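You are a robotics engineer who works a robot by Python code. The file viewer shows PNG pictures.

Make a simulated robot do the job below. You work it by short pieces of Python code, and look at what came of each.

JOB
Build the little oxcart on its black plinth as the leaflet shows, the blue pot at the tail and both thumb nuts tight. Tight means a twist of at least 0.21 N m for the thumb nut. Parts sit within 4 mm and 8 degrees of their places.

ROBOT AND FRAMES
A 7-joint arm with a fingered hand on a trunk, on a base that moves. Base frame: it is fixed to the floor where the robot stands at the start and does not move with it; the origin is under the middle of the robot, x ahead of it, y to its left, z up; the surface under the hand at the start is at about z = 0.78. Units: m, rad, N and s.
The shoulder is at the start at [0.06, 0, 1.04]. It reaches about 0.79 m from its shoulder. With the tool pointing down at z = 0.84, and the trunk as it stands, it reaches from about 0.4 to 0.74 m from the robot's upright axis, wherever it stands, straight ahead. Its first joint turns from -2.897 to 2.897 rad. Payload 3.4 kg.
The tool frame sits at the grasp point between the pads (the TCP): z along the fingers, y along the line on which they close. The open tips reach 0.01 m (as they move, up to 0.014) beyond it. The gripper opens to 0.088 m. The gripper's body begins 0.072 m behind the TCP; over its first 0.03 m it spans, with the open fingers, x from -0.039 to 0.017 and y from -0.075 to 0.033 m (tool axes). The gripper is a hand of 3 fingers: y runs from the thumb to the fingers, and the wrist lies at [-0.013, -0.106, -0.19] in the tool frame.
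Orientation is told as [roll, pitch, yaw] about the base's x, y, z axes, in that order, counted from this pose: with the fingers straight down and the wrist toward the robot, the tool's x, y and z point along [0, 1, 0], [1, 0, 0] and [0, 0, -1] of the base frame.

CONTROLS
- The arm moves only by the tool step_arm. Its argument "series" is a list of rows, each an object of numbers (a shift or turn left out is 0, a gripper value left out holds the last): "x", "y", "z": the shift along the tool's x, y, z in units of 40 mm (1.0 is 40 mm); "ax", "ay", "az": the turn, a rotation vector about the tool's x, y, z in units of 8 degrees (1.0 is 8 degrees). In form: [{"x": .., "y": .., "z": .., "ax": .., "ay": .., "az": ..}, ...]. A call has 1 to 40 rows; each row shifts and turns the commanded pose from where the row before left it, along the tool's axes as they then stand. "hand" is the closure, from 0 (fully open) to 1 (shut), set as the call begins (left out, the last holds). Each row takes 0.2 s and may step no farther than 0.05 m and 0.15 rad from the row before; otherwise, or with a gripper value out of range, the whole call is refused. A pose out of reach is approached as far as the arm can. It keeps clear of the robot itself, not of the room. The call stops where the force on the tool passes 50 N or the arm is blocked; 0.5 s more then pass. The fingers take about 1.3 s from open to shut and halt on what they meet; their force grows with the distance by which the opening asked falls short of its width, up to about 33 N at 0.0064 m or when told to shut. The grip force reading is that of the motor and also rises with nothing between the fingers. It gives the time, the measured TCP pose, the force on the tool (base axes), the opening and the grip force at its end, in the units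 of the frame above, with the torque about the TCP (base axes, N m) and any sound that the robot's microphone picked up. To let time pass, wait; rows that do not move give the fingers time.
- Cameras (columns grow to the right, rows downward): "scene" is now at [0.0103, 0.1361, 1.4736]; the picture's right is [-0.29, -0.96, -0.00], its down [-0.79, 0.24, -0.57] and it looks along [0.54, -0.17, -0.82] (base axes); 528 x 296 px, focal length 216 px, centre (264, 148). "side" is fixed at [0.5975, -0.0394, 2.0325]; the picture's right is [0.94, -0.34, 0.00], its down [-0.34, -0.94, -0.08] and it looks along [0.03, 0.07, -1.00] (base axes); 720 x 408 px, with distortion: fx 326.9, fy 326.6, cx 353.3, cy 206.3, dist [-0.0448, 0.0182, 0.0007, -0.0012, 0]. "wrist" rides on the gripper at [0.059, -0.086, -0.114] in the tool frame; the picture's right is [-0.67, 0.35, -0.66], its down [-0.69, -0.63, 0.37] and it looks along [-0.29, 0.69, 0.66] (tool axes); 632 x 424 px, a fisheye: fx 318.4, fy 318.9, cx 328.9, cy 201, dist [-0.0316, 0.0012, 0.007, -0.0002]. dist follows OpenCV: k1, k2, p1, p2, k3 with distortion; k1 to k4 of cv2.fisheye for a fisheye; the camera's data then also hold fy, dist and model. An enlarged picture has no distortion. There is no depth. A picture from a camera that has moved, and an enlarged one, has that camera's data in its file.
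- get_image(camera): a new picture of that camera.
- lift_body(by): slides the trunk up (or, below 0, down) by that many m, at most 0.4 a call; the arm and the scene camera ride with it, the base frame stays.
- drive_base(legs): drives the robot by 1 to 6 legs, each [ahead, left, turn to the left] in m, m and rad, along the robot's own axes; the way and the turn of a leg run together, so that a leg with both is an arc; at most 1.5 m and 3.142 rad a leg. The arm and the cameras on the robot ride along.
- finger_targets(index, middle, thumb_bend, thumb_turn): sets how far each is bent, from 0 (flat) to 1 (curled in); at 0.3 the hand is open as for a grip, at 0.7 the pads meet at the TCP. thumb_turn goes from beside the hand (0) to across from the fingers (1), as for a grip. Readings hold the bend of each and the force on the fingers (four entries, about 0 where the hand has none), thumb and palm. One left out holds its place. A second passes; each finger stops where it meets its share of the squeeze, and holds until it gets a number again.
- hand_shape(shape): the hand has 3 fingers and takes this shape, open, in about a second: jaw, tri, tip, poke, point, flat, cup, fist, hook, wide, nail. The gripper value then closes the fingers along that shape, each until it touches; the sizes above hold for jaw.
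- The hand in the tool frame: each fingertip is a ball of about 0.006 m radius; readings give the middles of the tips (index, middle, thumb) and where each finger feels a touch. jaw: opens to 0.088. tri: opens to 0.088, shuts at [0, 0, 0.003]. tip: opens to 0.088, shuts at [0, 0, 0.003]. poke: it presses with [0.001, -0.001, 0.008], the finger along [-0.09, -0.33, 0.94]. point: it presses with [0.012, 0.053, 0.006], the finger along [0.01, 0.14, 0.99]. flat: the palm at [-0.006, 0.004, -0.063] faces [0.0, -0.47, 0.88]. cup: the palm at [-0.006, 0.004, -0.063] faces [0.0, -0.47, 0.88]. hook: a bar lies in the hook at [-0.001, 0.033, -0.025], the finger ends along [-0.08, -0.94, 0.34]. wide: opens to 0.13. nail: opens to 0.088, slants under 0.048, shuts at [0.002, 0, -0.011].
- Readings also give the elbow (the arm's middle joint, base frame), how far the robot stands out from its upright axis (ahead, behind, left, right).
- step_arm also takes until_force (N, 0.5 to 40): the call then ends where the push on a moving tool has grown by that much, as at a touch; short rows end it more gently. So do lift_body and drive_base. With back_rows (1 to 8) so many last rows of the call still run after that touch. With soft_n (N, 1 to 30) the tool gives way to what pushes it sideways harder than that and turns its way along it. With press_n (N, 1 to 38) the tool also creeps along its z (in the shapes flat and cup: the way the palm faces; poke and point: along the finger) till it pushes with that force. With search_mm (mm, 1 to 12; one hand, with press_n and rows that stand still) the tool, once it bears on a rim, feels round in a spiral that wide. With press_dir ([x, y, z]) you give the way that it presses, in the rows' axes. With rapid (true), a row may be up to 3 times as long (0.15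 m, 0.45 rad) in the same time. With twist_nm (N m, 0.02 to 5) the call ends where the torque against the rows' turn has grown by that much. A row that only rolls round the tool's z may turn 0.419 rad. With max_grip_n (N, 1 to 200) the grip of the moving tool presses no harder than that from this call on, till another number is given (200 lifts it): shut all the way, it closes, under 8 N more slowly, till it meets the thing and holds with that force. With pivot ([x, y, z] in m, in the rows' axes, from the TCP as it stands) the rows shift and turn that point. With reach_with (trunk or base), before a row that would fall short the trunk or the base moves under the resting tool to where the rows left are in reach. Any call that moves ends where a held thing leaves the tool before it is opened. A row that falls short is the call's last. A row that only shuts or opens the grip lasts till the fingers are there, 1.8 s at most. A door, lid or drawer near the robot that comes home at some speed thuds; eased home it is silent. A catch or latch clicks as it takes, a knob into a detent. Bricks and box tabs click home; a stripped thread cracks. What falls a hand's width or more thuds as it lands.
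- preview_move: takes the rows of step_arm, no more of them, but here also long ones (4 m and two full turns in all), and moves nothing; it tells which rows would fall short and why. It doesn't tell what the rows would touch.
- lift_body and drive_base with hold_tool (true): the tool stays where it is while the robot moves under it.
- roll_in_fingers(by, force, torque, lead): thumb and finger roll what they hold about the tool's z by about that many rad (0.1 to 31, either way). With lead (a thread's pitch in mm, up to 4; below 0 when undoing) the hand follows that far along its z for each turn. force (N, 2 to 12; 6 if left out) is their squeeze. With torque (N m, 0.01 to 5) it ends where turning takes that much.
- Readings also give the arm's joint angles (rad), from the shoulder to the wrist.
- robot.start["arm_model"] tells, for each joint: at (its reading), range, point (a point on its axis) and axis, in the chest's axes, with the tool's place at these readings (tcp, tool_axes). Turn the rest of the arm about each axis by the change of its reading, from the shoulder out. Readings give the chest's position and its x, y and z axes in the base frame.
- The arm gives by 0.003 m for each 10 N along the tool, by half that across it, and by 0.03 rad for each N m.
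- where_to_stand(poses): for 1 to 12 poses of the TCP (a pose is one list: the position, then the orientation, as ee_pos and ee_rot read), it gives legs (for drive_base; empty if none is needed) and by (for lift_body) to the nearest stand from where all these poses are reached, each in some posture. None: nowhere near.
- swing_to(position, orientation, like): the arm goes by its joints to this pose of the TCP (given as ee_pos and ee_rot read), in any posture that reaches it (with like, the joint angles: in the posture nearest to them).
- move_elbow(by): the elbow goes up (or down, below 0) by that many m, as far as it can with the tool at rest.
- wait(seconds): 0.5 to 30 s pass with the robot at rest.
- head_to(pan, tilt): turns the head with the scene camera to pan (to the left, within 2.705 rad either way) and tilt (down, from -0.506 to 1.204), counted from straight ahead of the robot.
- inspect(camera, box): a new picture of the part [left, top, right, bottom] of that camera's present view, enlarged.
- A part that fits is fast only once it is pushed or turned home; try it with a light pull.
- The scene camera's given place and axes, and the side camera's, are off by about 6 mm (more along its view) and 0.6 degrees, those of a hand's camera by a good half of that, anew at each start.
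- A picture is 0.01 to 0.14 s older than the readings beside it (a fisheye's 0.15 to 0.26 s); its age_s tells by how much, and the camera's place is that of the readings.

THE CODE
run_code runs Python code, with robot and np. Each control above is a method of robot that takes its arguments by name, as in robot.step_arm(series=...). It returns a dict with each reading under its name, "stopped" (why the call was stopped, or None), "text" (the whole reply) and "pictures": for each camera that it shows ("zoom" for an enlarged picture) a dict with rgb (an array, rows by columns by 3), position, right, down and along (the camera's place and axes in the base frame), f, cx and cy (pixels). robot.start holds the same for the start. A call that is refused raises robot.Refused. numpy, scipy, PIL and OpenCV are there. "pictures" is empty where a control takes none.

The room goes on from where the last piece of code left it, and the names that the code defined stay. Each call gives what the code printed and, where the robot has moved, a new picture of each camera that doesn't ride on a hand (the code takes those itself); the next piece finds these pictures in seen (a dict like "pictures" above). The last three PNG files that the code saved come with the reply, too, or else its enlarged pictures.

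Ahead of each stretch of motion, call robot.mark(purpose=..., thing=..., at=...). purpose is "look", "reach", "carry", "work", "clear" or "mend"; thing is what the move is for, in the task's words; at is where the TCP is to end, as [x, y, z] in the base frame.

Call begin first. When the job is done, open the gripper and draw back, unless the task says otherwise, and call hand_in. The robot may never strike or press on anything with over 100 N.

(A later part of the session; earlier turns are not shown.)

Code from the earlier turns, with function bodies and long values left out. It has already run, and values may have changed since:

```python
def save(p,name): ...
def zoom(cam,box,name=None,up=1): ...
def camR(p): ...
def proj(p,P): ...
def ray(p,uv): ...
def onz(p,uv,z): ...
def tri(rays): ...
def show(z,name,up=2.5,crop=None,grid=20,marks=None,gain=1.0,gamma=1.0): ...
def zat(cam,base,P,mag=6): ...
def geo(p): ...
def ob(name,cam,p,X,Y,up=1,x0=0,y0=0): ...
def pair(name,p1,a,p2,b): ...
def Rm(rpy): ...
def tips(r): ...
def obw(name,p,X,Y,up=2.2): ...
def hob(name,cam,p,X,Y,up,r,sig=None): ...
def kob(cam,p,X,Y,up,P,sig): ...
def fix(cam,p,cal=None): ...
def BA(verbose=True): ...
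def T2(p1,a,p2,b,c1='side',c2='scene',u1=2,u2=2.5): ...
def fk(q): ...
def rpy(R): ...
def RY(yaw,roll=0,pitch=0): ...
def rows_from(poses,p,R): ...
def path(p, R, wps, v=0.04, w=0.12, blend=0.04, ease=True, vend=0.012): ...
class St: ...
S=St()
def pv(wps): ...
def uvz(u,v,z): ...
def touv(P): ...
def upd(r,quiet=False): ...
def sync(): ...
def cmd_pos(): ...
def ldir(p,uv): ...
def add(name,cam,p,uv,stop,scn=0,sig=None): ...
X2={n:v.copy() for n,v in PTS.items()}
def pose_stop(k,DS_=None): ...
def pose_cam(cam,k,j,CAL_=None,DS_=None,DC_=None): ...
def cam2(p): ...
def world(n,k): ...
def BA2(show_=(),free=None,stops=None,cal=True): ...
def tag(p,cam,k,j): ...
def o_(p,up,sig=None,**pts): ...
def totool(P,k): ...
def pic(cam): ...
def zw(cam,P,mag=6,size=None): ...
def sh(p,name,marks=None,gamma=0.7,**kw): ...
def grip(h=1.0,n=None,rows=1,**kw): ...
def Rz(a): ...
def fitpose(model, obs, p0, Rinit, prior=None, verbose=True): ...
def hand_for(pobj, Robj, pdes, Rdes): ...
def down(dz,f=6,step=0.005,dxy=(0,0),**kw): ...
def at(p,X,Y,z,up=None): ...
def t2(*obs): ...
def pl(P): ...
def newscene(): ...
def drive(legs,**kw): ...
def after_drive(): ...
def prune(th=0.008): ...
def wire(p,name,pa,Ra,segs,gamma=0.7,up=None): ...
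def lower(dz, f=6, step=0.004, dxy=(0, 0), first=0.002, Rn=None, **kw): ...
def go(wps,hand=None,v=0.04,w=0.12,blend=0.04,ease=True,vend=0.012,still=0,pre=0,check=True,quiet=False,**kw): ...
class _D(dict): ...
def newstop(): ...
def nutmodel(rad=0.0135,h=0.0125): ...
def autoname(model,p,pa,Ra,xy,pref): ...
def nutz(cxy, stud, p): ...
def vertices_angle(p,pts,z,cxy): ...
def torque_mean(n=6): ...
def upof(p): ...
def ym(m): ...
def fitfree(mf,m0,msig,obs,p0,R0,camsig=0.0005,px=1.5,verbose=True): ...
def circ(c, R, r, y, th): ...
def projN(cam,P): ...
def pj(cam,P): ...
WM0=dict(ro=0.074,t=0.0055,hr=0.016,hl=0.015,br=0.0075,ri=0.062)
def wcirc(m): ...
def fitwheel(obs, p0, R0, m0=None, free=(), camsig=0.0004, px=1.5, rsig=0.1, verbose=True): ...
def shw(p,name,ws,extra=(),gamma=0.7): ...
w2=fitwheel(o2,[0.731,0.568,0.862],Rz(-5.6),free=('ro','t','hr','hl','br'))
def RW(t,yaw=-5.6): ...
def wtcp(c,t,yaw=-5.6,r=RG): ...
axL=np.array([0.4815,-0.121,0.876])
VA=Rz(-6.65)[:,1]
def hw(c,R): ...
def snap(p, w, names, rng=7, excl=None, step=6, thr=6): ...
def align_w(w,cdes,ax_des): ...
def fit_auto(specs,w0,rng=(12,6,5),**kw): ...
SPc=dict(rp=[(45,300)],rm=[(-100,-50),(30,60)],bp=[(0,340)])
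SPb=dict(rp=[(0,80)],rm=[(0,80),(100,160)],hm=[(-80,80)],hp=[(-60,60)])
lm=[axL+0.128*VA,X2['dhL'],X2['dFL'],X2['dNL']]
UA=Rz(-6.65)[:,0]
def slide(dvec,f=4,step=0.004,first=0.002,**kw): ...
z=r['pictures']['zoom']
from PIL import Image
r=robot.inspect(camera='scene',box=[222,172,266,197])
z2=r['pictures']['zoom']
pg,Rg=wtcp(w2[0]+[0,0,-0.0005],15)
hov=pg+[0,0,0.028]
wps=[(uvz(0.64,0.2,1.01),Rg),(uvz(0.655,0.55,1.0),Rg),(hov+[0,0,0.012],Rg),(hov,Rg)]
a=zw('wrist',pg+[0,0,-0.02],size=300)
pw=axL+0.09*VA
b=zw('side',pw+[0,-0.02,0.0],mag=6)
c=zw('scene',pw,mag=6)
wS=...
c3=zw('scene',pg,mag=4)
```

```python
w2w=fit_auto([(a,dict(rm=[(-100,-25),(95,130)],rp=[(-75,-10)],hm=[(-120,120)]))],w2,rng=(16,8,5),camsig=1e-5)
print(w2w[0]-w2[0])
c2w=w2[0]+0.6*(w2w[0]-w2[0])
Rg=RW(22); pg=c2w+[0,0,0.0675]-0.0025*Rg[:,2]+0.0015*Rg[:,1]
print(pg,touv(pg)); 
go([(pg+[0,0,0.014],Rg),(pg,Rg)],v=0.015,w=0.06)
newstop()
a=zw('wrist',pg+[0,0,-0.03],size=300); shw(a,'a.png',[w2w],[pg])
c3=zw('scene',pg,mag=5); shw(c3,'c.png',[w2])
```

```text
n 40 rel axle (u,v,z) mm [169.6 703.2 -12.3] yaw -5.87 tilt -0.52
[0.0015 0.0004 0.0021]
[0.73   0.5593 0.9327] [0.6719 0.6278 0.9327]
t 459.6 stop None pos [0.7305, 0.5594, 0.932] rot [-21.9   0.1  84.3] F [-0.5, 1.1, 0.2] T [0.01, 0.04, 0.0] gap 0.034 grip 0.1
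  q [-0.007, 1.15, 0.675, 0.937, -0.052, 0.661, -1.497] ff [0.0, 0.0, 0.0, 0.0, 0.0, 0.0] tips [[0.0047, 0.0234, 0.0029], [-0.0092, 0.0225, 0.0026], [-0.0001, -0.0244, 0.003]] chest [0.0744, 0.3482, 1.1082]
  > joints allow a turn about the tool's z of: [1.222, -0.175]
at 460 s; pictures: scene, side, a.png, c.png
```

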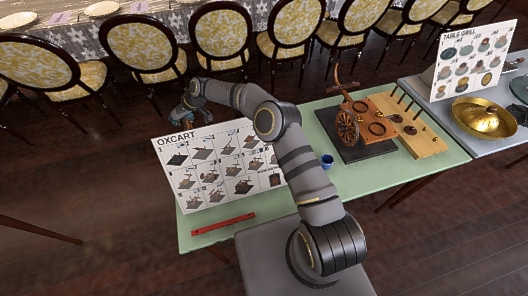

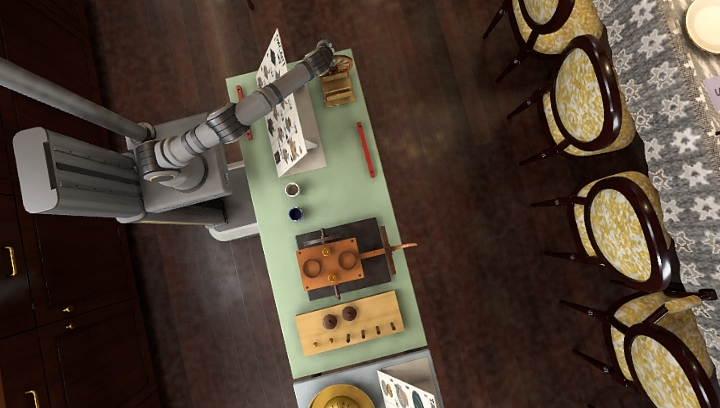

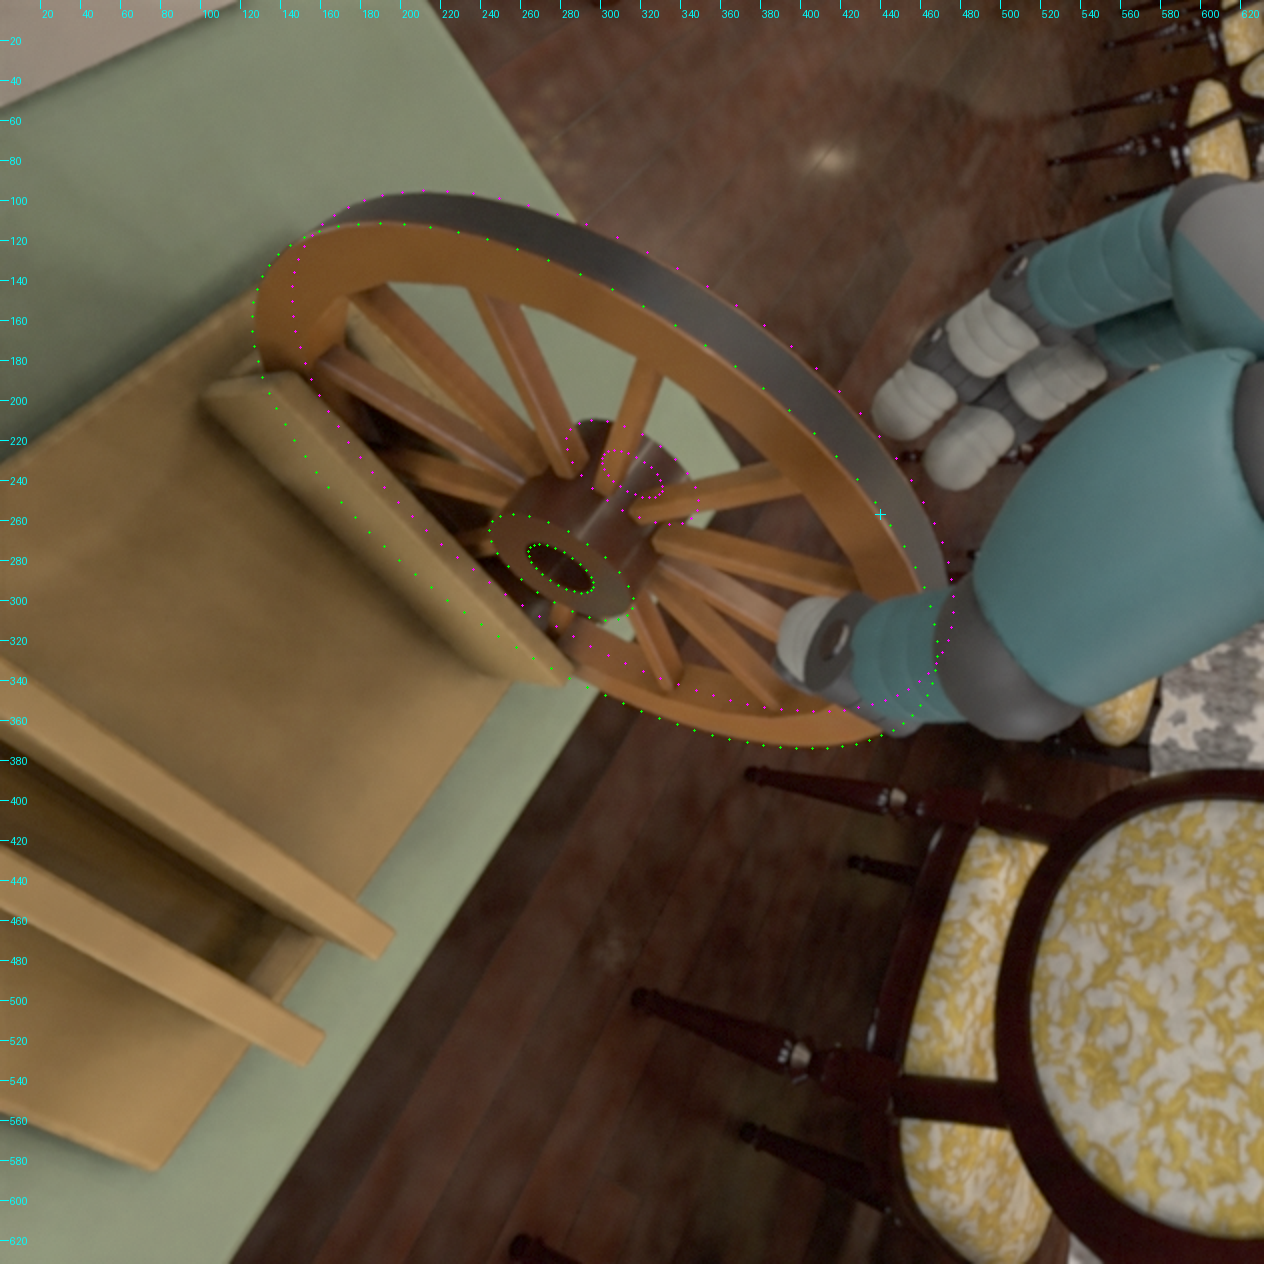

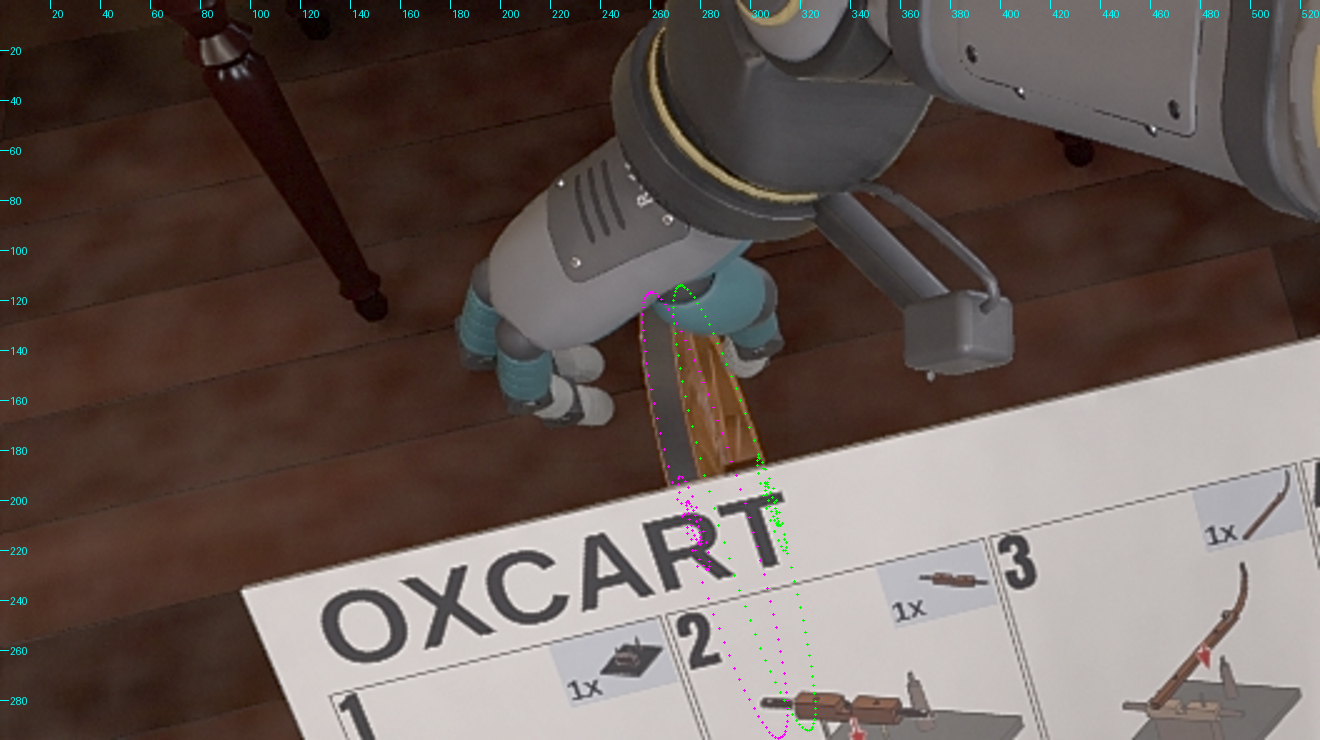

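```python
grip(1.0,13,rows=3)
wl=S.R.T@(c2w-S.p); print(wl)
Ra=RW(22,-6.65)
pre=axL-0.152*VA
robot.mark(purpose='carry',thing='wheel',at=[float(x) for x in hw(axL-0.09*VA,Ra)[0]])
upre=touv(pre)
wps=[(S.p+[0,0,0.056],None),hw(uvz(0.672,0.23,0.94),RW(22)),hw(uvz(upre[0],upre[1]+0.35,1.06),Ra)]
go(wps,v=0.035)
newstop()
pw=S.p+S.R@wl
a=zw('wrist',pw,size=320); shw(a,'a.png',[(pw,Rz(-6.65),WM0)])
```

```text
t 461.8 stop None pos [0.7299, 0.5582, 0.9316] rot [-21.8   0.1  84.4] F [0.3, 0.2, -0.1] T [0.0, 0.0, 0.01] gap 0.0051 grip 12.8
  q [-0.007, 1.152, 0.675, 0.937, -0.052, 0.661, -1.499] ff [7.5, 4.9, 0.0, 0.0, 12.5, 0.0] tips [[0.0041, 0.0078, 0.003], [-0.0099, 0.0089, 0.0032], [0.0002, -0.009, 0.0019]] chest [0.0745, 0.3482, 1.1082]
  > mean force: [-0.17, 0.25, -0.03]
  > touch: [[0.0044, 0.0042, 0.0018], [-0.0098, 0.0052, 0.0021], [0.0001, -0.0055, 0.0019]]
  > joints allow a turn about the tool's z of: [1.222, -0.175]
[ 0.0253 -0.0015  0.0651]
t 467.5 stop None pos [0.4954, 0.0785, 1.128] rot [-21.8  -0.1  83.3] F [0.4, -0.9, -0.5] T [0.01, -0.04, 0.0] gap 0.0047 grip 13.4
  q [1.388, 0.661, 0.962, 1.243, 0.208, 1.524, -2.22] ff [7.8, 4.2, 0.1, 0.1, 11.2, 0.1] tips [[0.0048, 0.008, 0.003], [-0.0093, 0.0072, 0.003], [0.0002, -0.009, 0.0019]] chest [0.074, 0.3469, 1.1091]
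  > touch: [[0.005, 0.0052, 0.0024], [-0.0086, 0.005, 0.0072], [-0.0004, -0.005, 0.0024]]
  > joints allow a turn about the tool's z of: [4.538, -1.222]
at 467 s; pictures: scene, side, a.png
```

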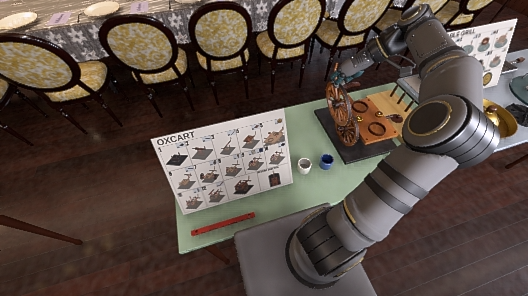

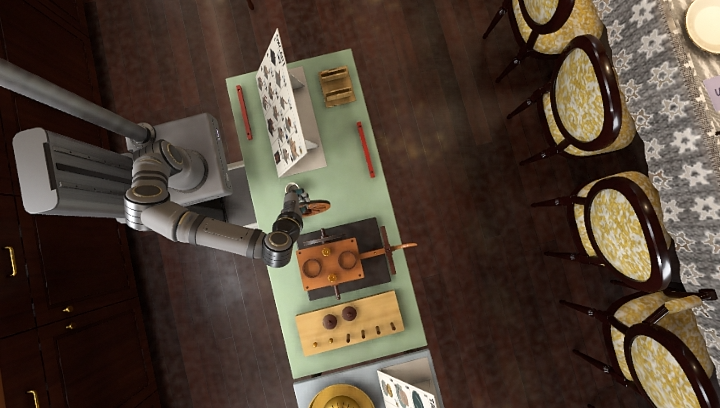

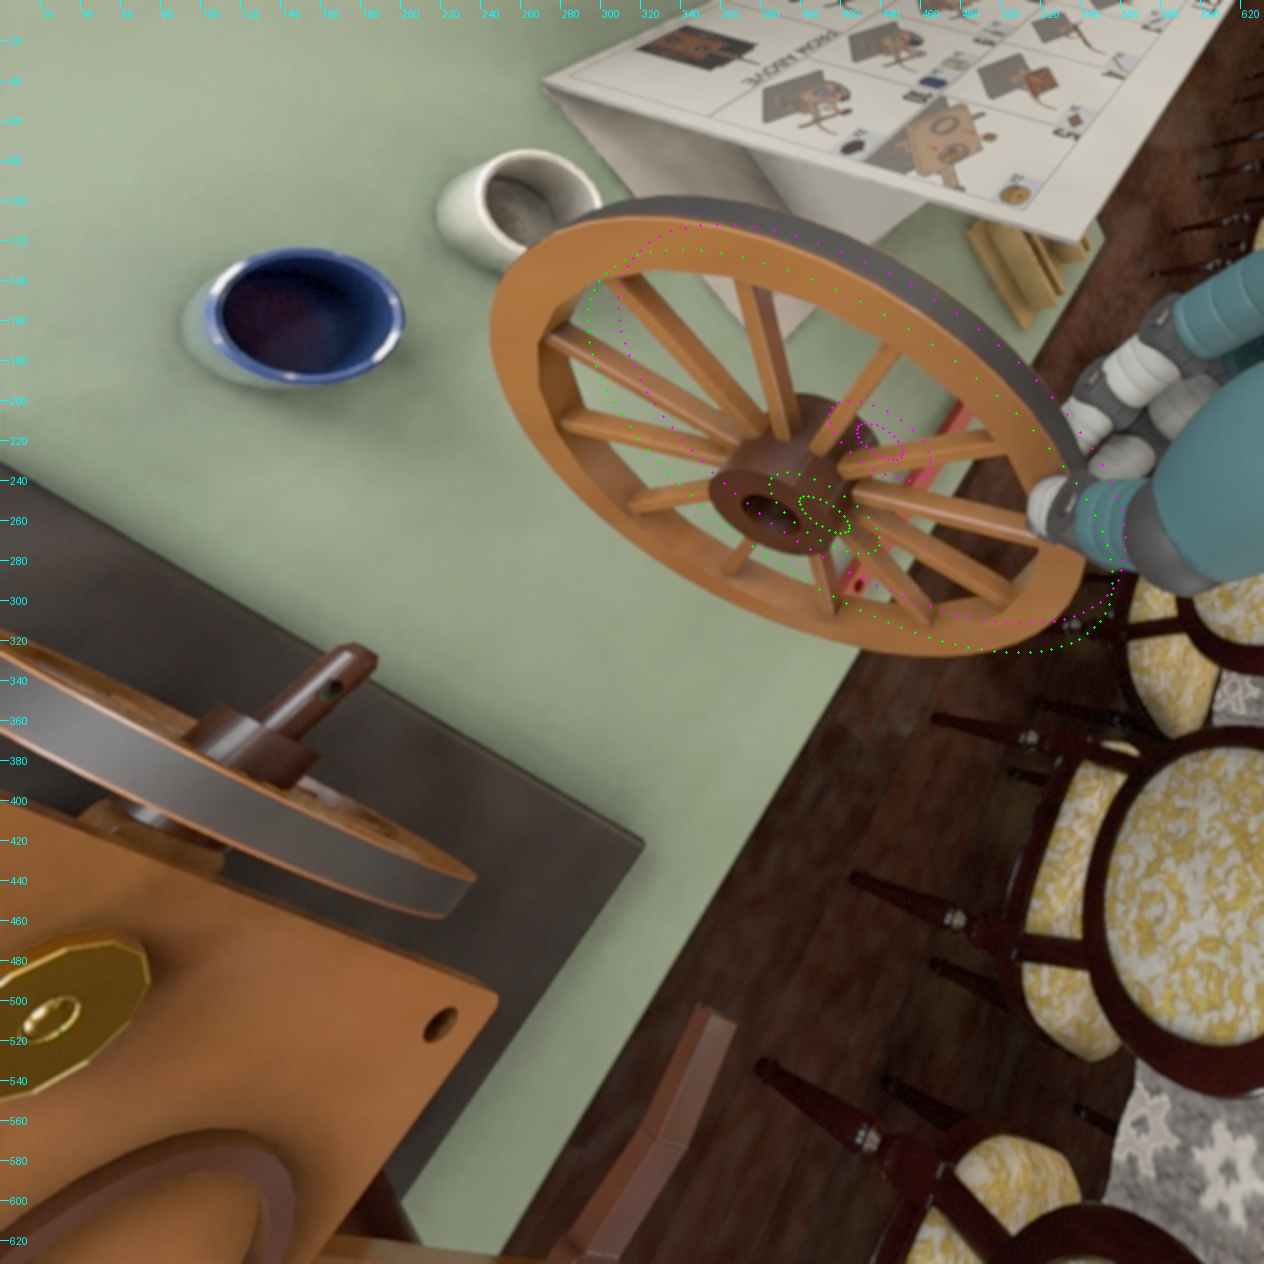

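```python
b=zw('side',pw,mag=6); c=zw('scene',pw,mag=6)
o0=[(a,'cm',[(771,514)]),(a,'rm',[(490,330),(520,252),(620,215),(760,237),(900,305),(1000,390),(1085,565),(1040,630),(930,657),(800,631),(680,568),(560,462)]),(a,'rp',[(660,196),(800,226),(950,305)])]
wI=fitwheel(o0,pw+[-0.008,-0.005,0],Rz(-6.65),camsig=1e-5)
wW=fit_auto([(a,dict(rm=[(-180,-10),(100,180)],rp=[(-65,-15)],hm=[(-180,160)]))],wI,rng=(8,5),camsig=1e-5)
print('tool',S.R.T@(wW[0]-S.p), S.R.T@wW[1][:,1], 'world offset',Rz(-6.65).T@(wW[0]-S.p))
shw(a,'a.png',[wW]);shw(b,'b.png',[wW]);shw(c,'c.png',[wW])
```

```text
centre [0.4848 0.0682 1.0581] sd [0.3  0.23 0.51] axis yaw -6.99 tilt(+v end up) -7.30 sd(tilt,yaw) [0.29 0.3 ]
{} shift [-0.  0.  0.] res [-1.5 -0.1  2.3  0.6  2.5  2.8  2.1 -0.9  0.7 -3.5  0.7  2.8 -0.3 -3.1 -2.7 -8.2 -5.7]
n 67 rel axle (u,v,z) mm [-18.1 188.7 181.5] yaw -6.97 tilt -8.90
tool [ 0.0371 -0.0108  0.063 ] [0.0529 0.9879 0.1455] world offset [-0.0108 -0.0108 -0.0723]
at 467 s; pictures: a.png, b.png, c.png
```

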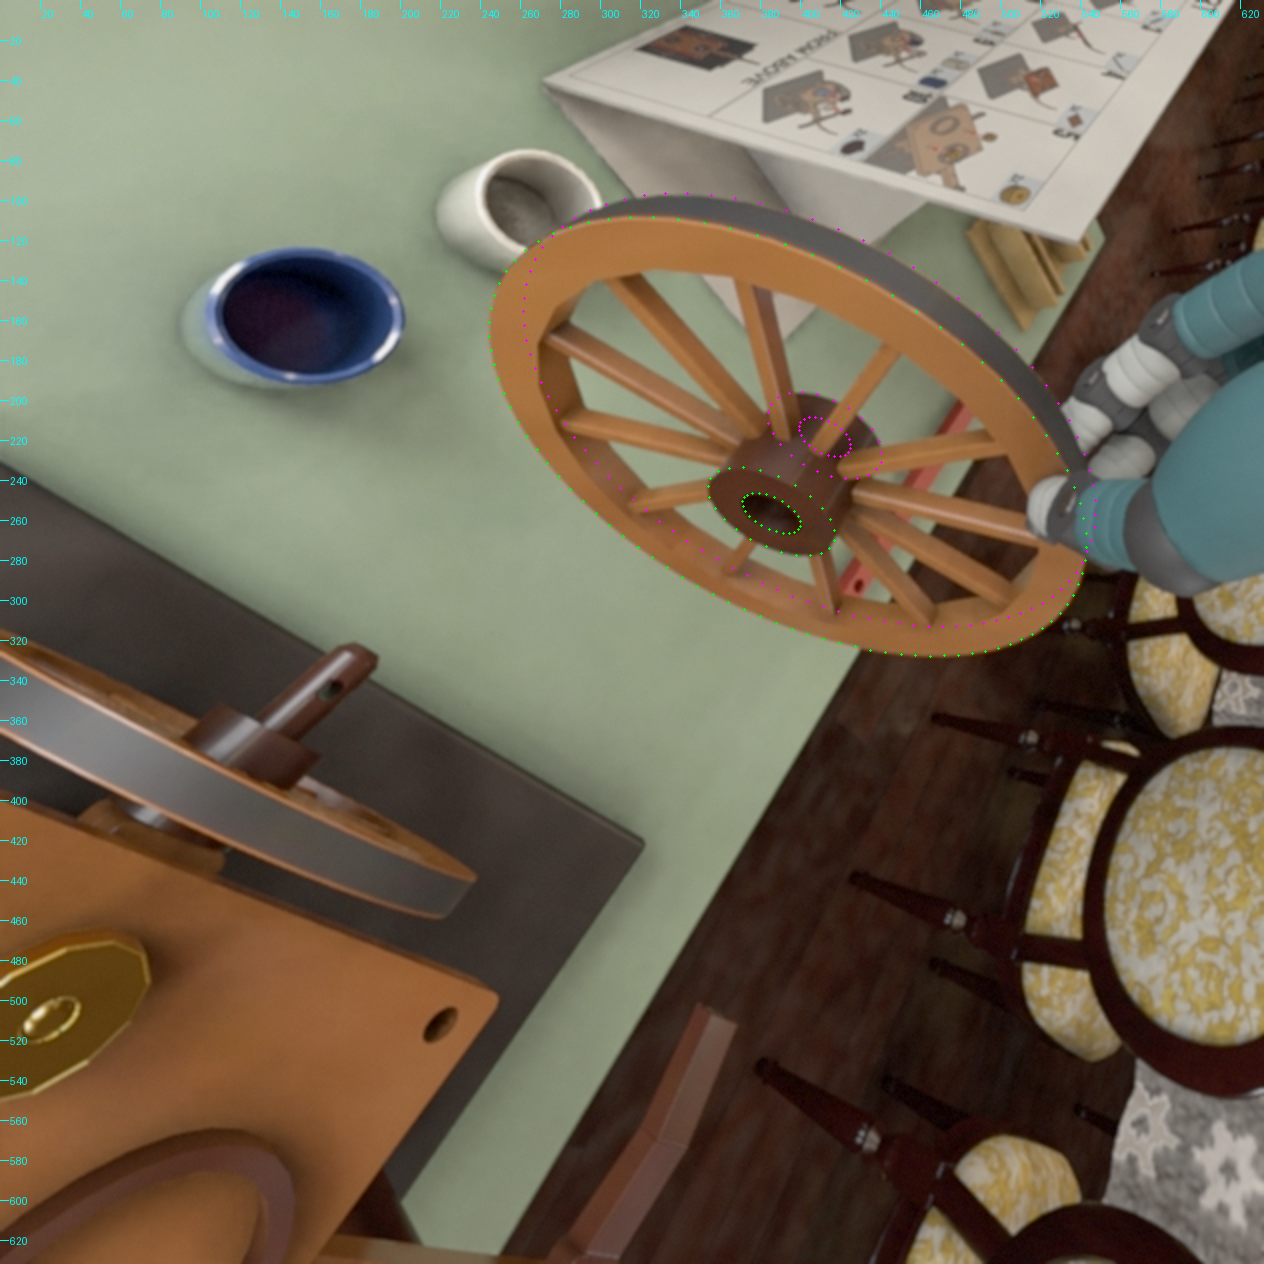

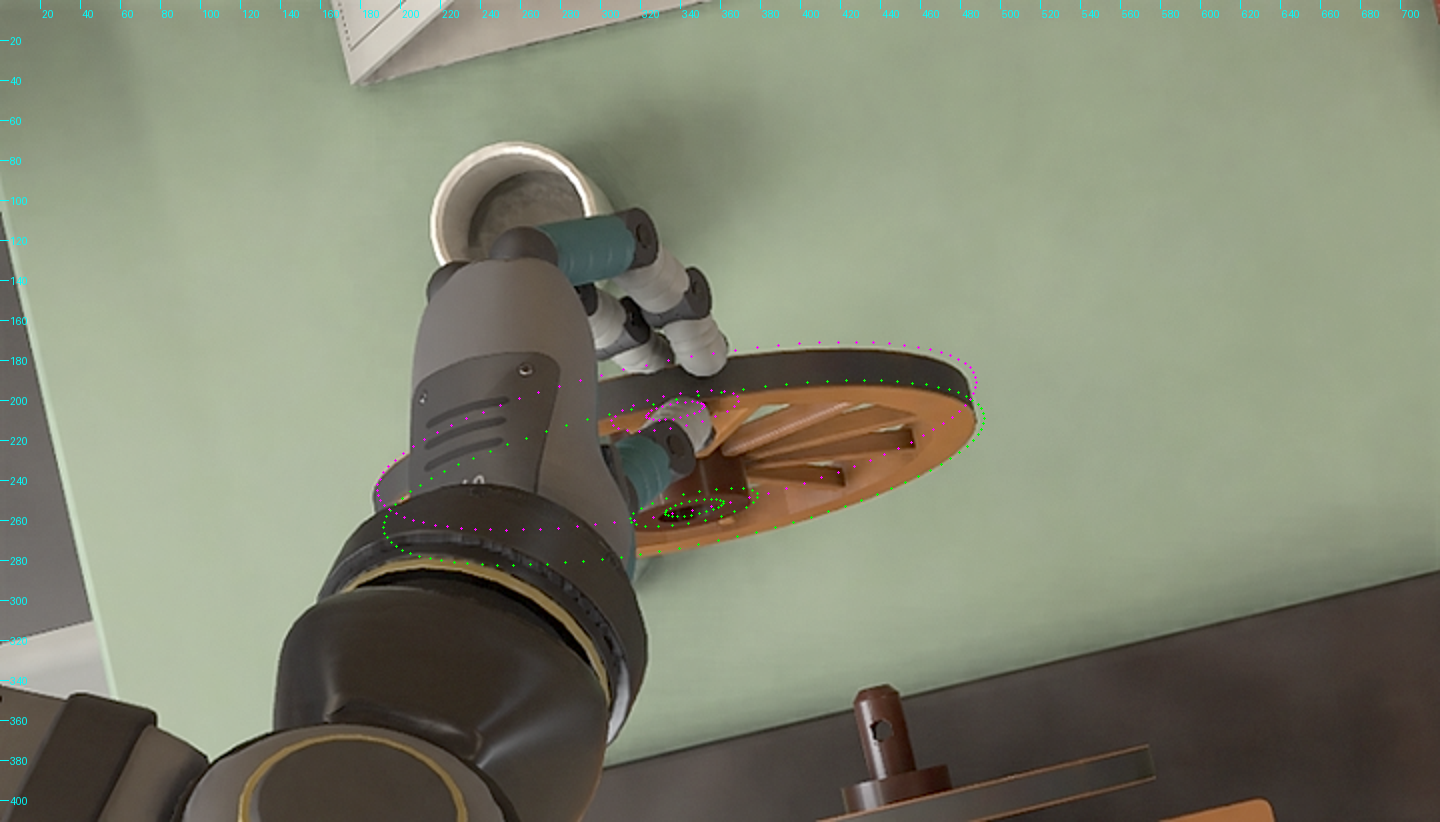

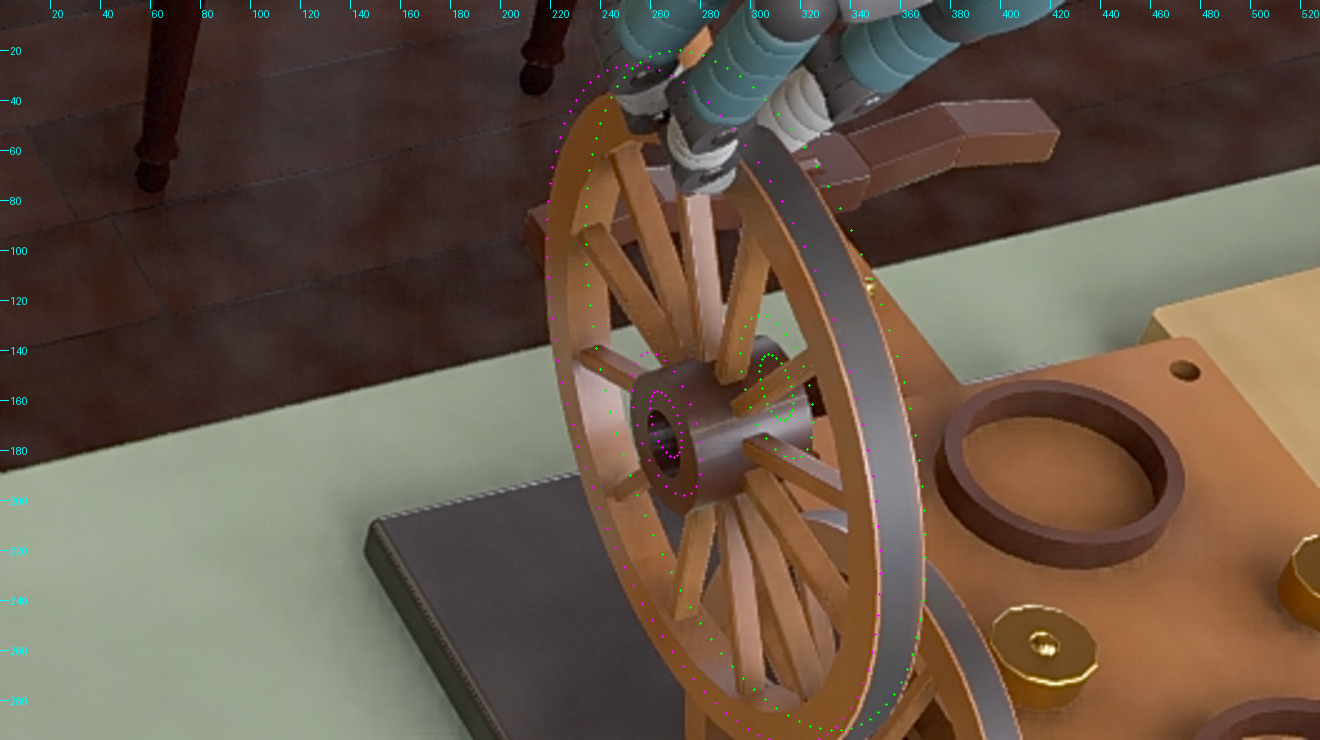

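```python
for i in range(2):
    r=robot.wait(seconds=1.5); print(r['fingertips'],r['touch'],r['finger forces'],r['finger_gap'])
    newstop(); a=zw('wrist',pw,size=320)
    wW=fit_auto([(a,dict(rm=[(-180,-10),(100,180)],rp=[(-65,-15)],hm=[(-180,160)]))],wW,rng=(10,6,5),camsig=1e-5)
    print('tool',S.R.T@(wW[0]-S.p), S.R.T@wW[1][:,1])
a1=zw('wrist',S.p,size=90); shw(a1,'a.png',[wW])
b1=zw('side',S.p,mag=8); sh(b1,'b.png')
```

```text
[[0.0048, 0.008, 0.003], [-0.0093, 0.0072, 0.003], [0.0006, -0.0096, 0.0028]] [[0.0044, 0.0046, 0.0031], [-0.0085, 0.0046, 0.0084], [0.0013, -0.0055, 0.0027]] [8.2, 3.3, 0.1, 0.0, 11.0, 0.1] 0.0047
n 66 rel axle (u,v,z) mm [-17.5 191.  181.2] yaw -8.67 tilt -7.09
tool [ 0.0366 -0.0084  0.0636] [0.0138 0.9917 0.1275]
[[0.0048, 0.008, 0.003], [-0.0093, 0.0072, 0.003], [0.0006, -0.0096, 0.0028]] [[0.0052, 0.005, 0.003], [-0.0087, 0.0047, 0.0079], [0.0011, -0.0053, 0.0026]] [8.2, 3.3, 0.0, 0.0, 11.2, 0.1] 0.0047
n 67 rel axle (u,v,z) mm [-17.4 191.1 180.9] yaw -8.70 tilt -7.13
tool [ 0.0367 -0.0084  0.0638] [0.0137 0.9916 0.1284]
at 470 s; pictures: scene, side, a.png, b.png
```

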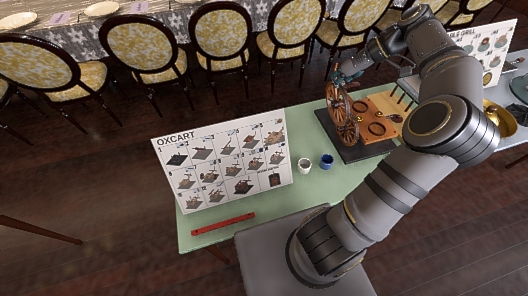

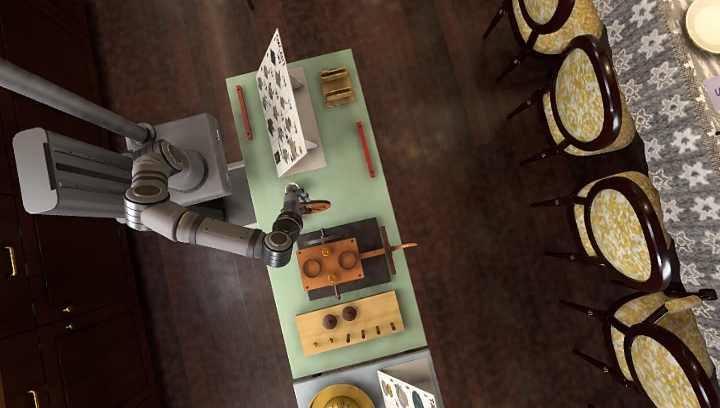

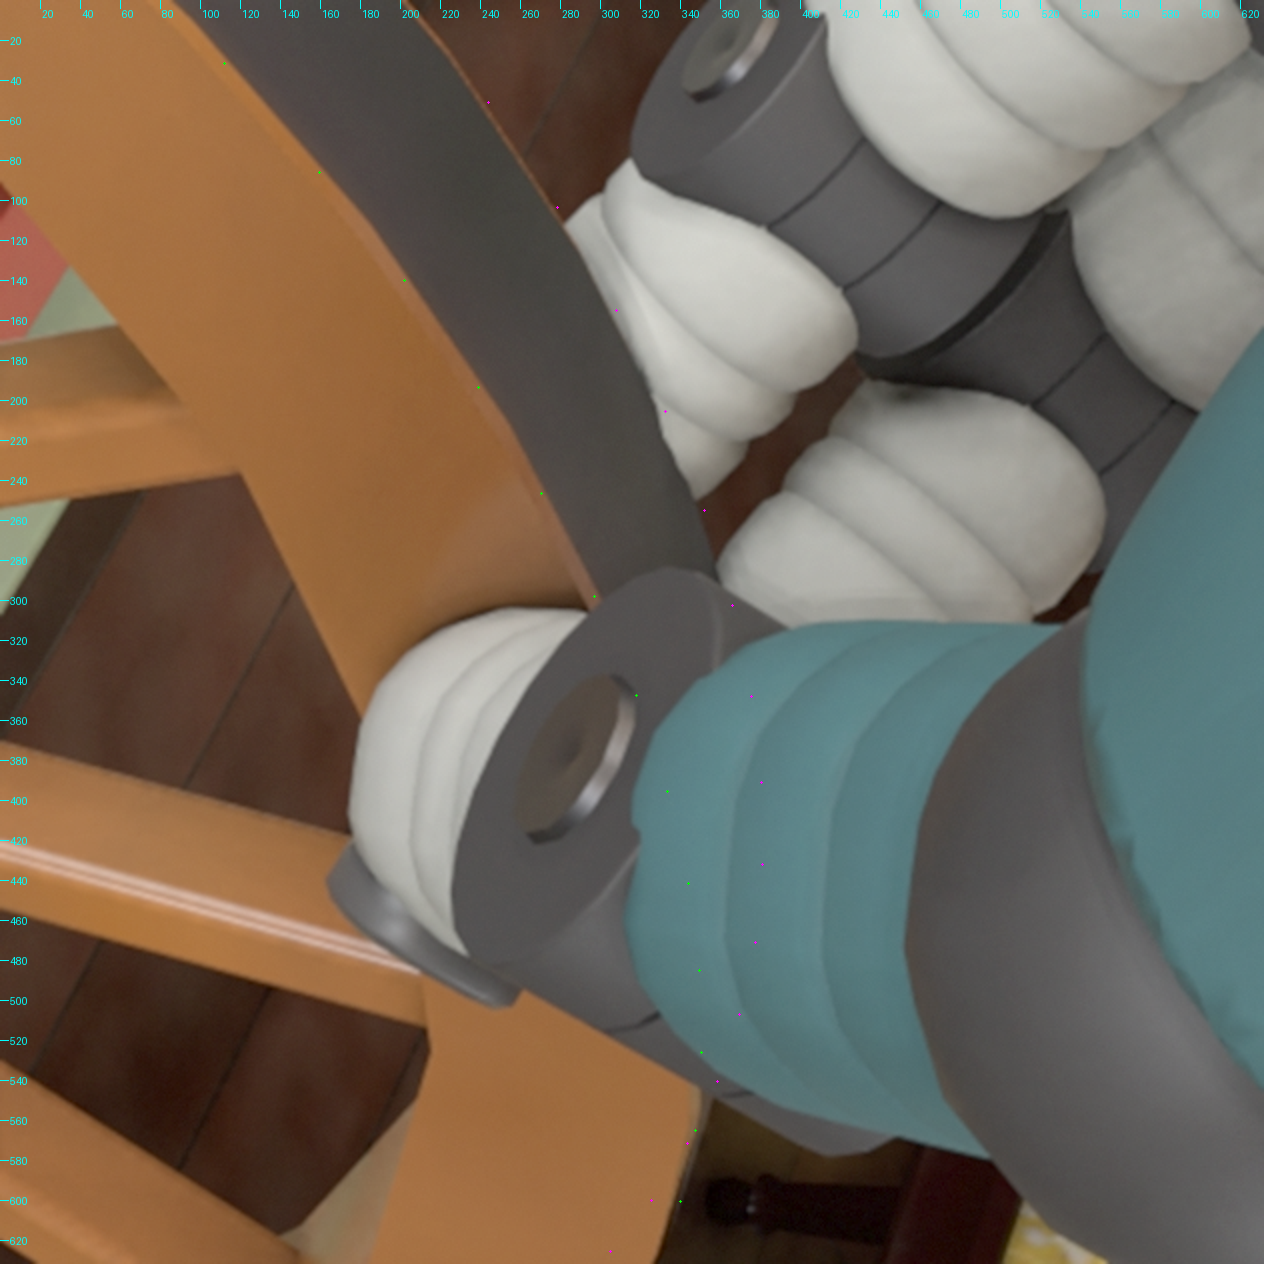

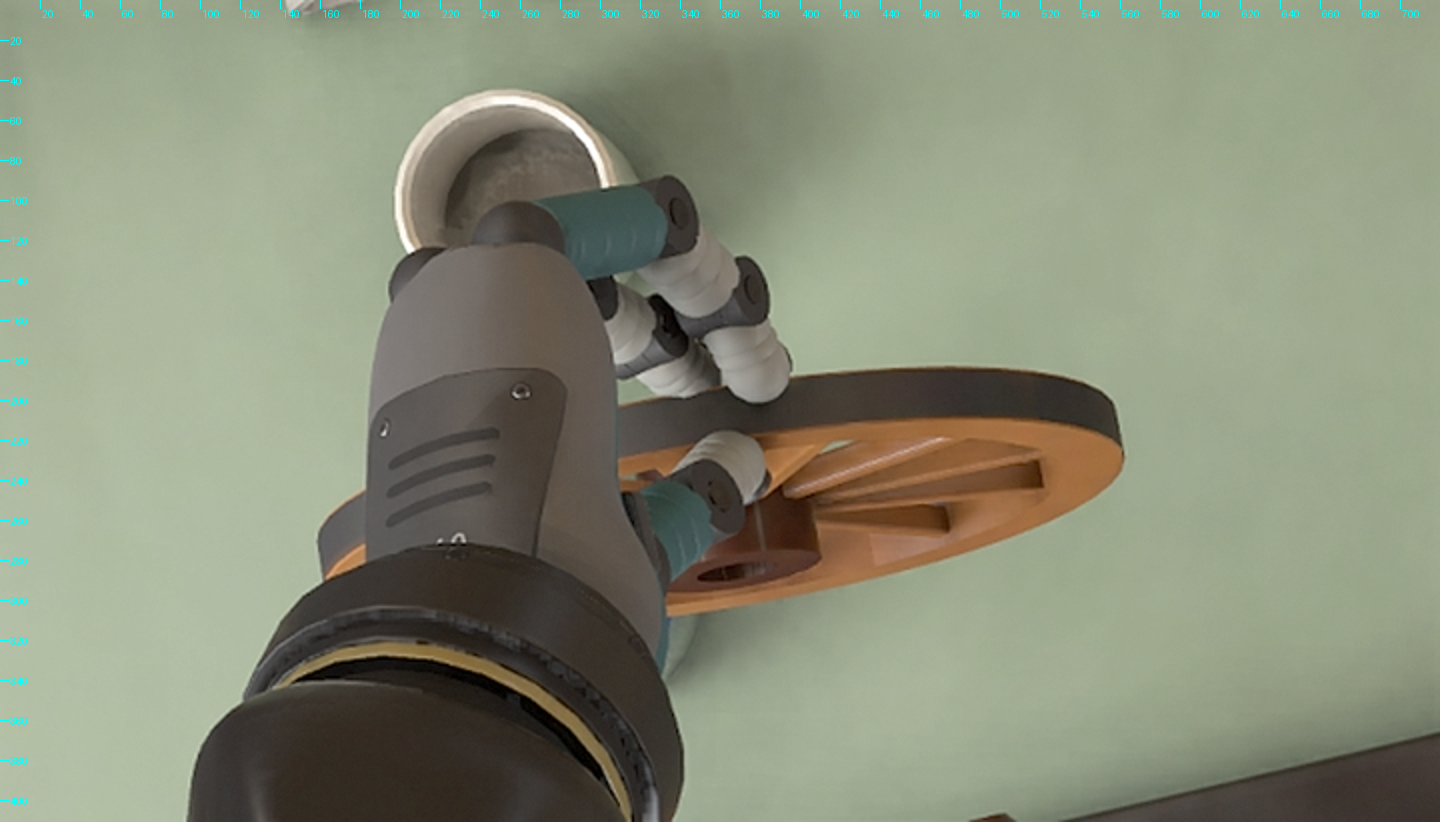

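```python
wl=S.R.T@(wW[0]-S.p); wRl=S.R.T@wW[1]
drive([[0,-0.35,0]])
print(S.r['touch'],S.r['finger forces'],S.r['robot x, y, heading'])
upd(robot.lift_body(by=-0.07)); after_drive()
newstop()
w0=(S.p+S.R@wl,S.R@wRl,WM0)
a=zw('wrist',w0[0],size=320)
SPw2=dict(rm=[(-180,-10),(100,180)],rp=[(-65,-15)],hm=[(-180,160)])
wW=fit_auto([(a,SPw2)],w0,rng=(14,8,5),camsig=1e-5)
print('tool',S.R.T@(wW[0]-S.p), S.R.T@wW[1][:,1])
shw(a,'a.png',[wW])
```

```text
t 472.8 stop None pos [0.4614, -0.2647, 1.1275] rot [-21.8  -0.2  83.4] F [0.0, 0.5, -0.9] T [0.01, -0.01, 0.02] gap 0.0039 grip 12.9
  q [1.386, 0.66, 0.963, 1.243, 0.209, 1.524, -2.22] ff [8.2, 4.1, 0.1, 0.0, 10.8, 0.0] tips [[0.0048, 0.008, 0.003], [-0.0088, 0.006, 0.0031], [-0.0005, -0.0088, 0.0011]] chest [0.0394, 0.0002, 1.108]
  > touch: [[0.0053, 0.0051, 0.0033], [-0.008, 0.0047, 0.0081], [-0.0002, -0.005, 0.0026]]
[0.0375, 0.0001, -0.095]
cmd [ 0.4631 -0.266   1.1272] [174.3439  21.1807 163.6958]
[[0.0053, 0.0051, 0.0033], [-0.008, 0.0047, 0.0081], [-0.0002, -0.005, 0.0026]] [8.2, 4.1, 0.1, 0.0, 10.8, 0.0] [0.0375, 0.0001, -0.095]
t 474.2 stop None pos [0.4634, -0.265, 1.0576] rot [-21.8  -0.2  83.4] F [0.1, 0.8, -1.5] T [-0.01, -0.02, 0.02] gap 0.0039 grip 13.4
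  q [1.389, 0.66, 0.967, 1.243, 0.208, 1.525, -2.218] ff [8.1, 3.9, 0.0, 0.0, 10.8, 0.1] tips [[0.0048, 0.008, 0.003], [-0.0088, 0.006, 0.0031], [-0.0005, -0.0088, 0.0011]] chest [0.0393, 0.0012, 1.0399]
  > touch: [[0.0048, 0.0047, 0.0027], [-0.0084, 0.0047, 0.0084], [-0.0004, -0.0044, 0.0032]]
cmd [ 0.4631 -0.266   1.0572] [174.3439  21.1807 163.6958]
n 61 rel axle (u,v,z) mm [ -14.  -155.4  109. ] yaw -8.11 tilt -7.95
tool [ 0.0384 -0.0094  0.0624] [0.028  0.9898 0.1397]
at 474 s; pictures: scene, side, a.png
```

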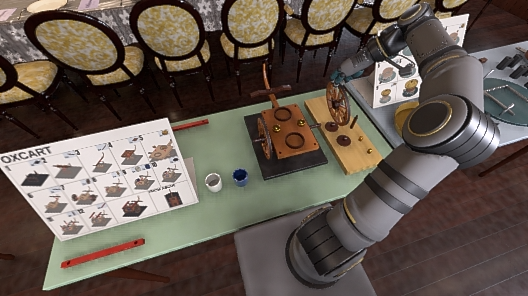

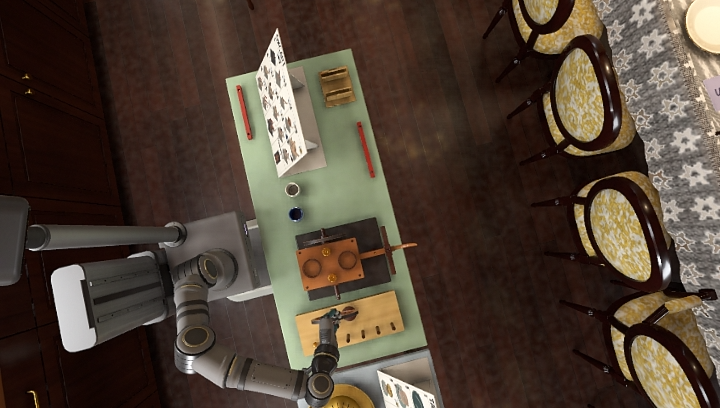

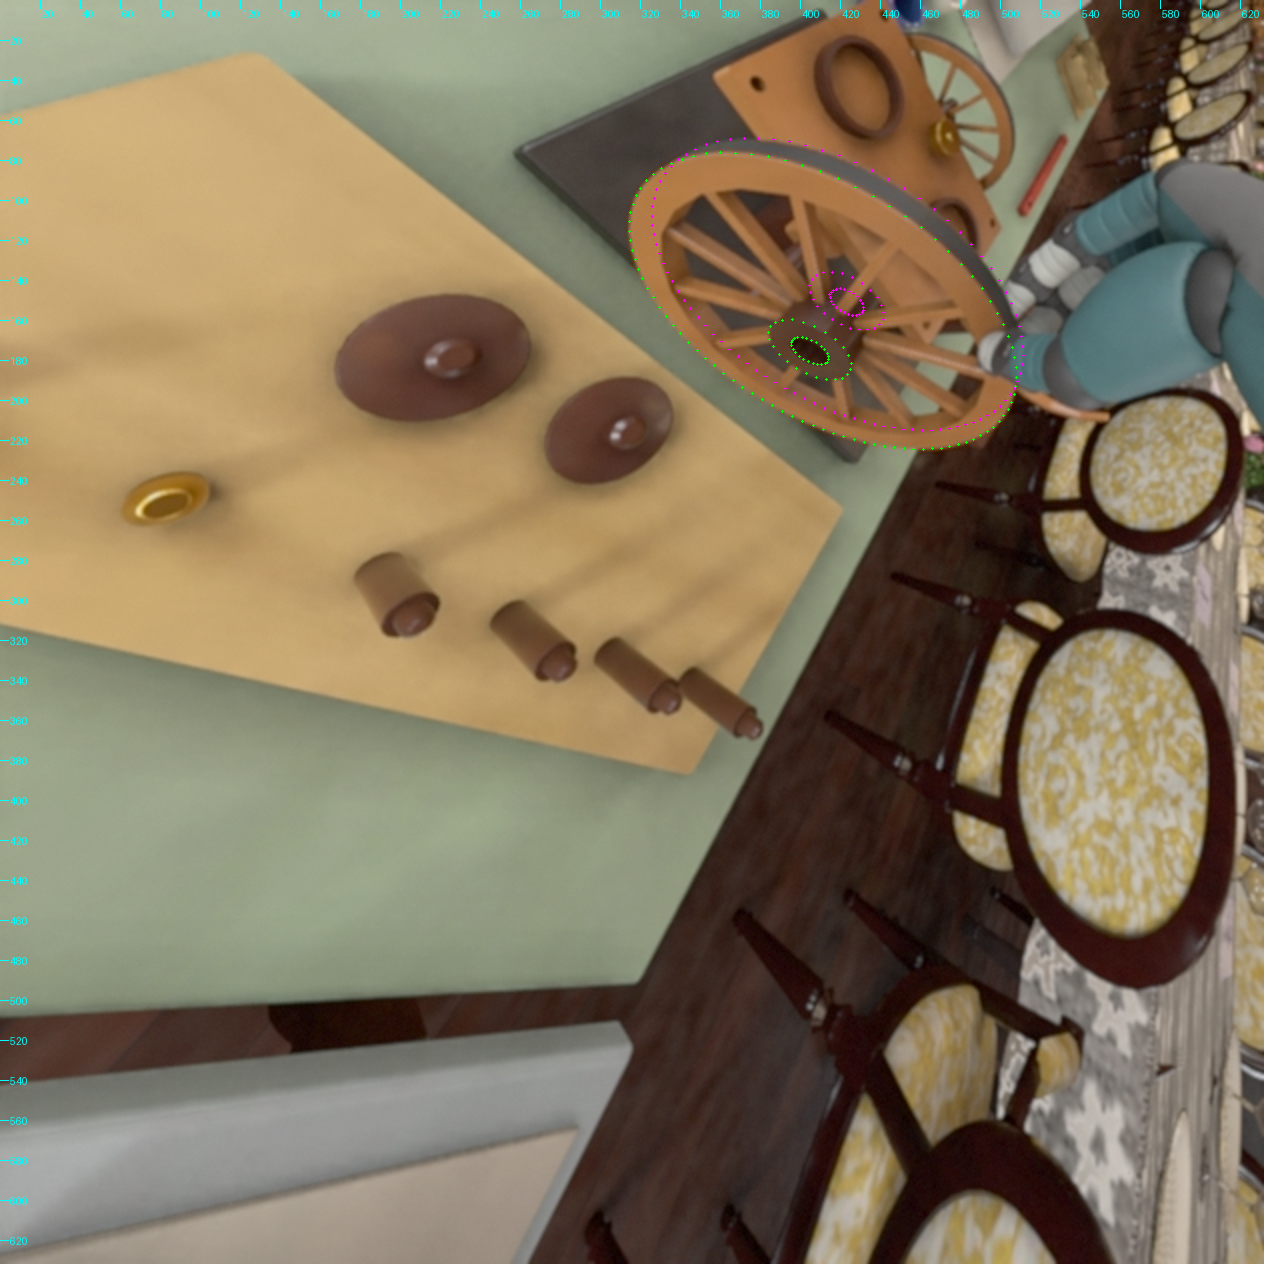

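```python
axR=axL+[0,0,-0.0005]
tgt=axR-0.149*VA+[0,0,0.010]
ph,Rh=align_w(wW,tgt,VA)
Rw0=Rh@S.R.T@wW[1]
go([(ph+[0,0,0.05],Rh),(ph,Rh)],v=0.03,w=0.06,still=2)
newstop()
w0=(tgt,Rw0,WM0)
a=zw('wrist',tgt,size=260); b=zw('side',tgt+[0,0.02,0.0],mag=6); c=zw('scene',tgt,mag=6)
wW=fit_auto([(a,SPw2)],w0,rng=(16,8,5),camsig=1e-5)
lm=[axL-0.128*VA,X2['dhR'],X2['dFR'],X2['dNR']]
shw(a,'a.png',[wW],lm);shw(b,'b.png',[wW],lm);shw(c,'c.png',[wW],lm)
```

```text
t 476.2 stop None pos [0.4769, -0.2707, 0.959] rot [-22.1  -7.9  84.9] F [-0.1, 0.1, -1.1] T [-0.01, -0.06, -0.02] gap 0.0053 grip 13.1
  q [1.339, 0.899, 0.897, 1.264, 0.183, 1.426, -2.328] ff [8.9, 3.6, 0.1, 0.0, 11.9, 0.0] tips [[0.0048, 0.008, 0.003], [-0.0088, 0.006, 0.0031], [-0.0005, -0.0088, 0.0011]] chest [0.0394, 0.0011, 1.0399]
  > mean force: [0.29, -0.48, -1.55]
  > touch: [[0.0049, 0.0048, 0.0024], [-0.0099, 0.0038, 0.0081], [0.0, -0.0051, 0.0037]]
  > joints allow a turn about the tool's z of: [6.283, -1.396]
n 65 rel axle (u,v,z) mm [   0.5 -151.2    9.5] yaw -6.10 tilt -1.50
at 476 s; pictures: scene, side, a.png, b.png, c.png
```

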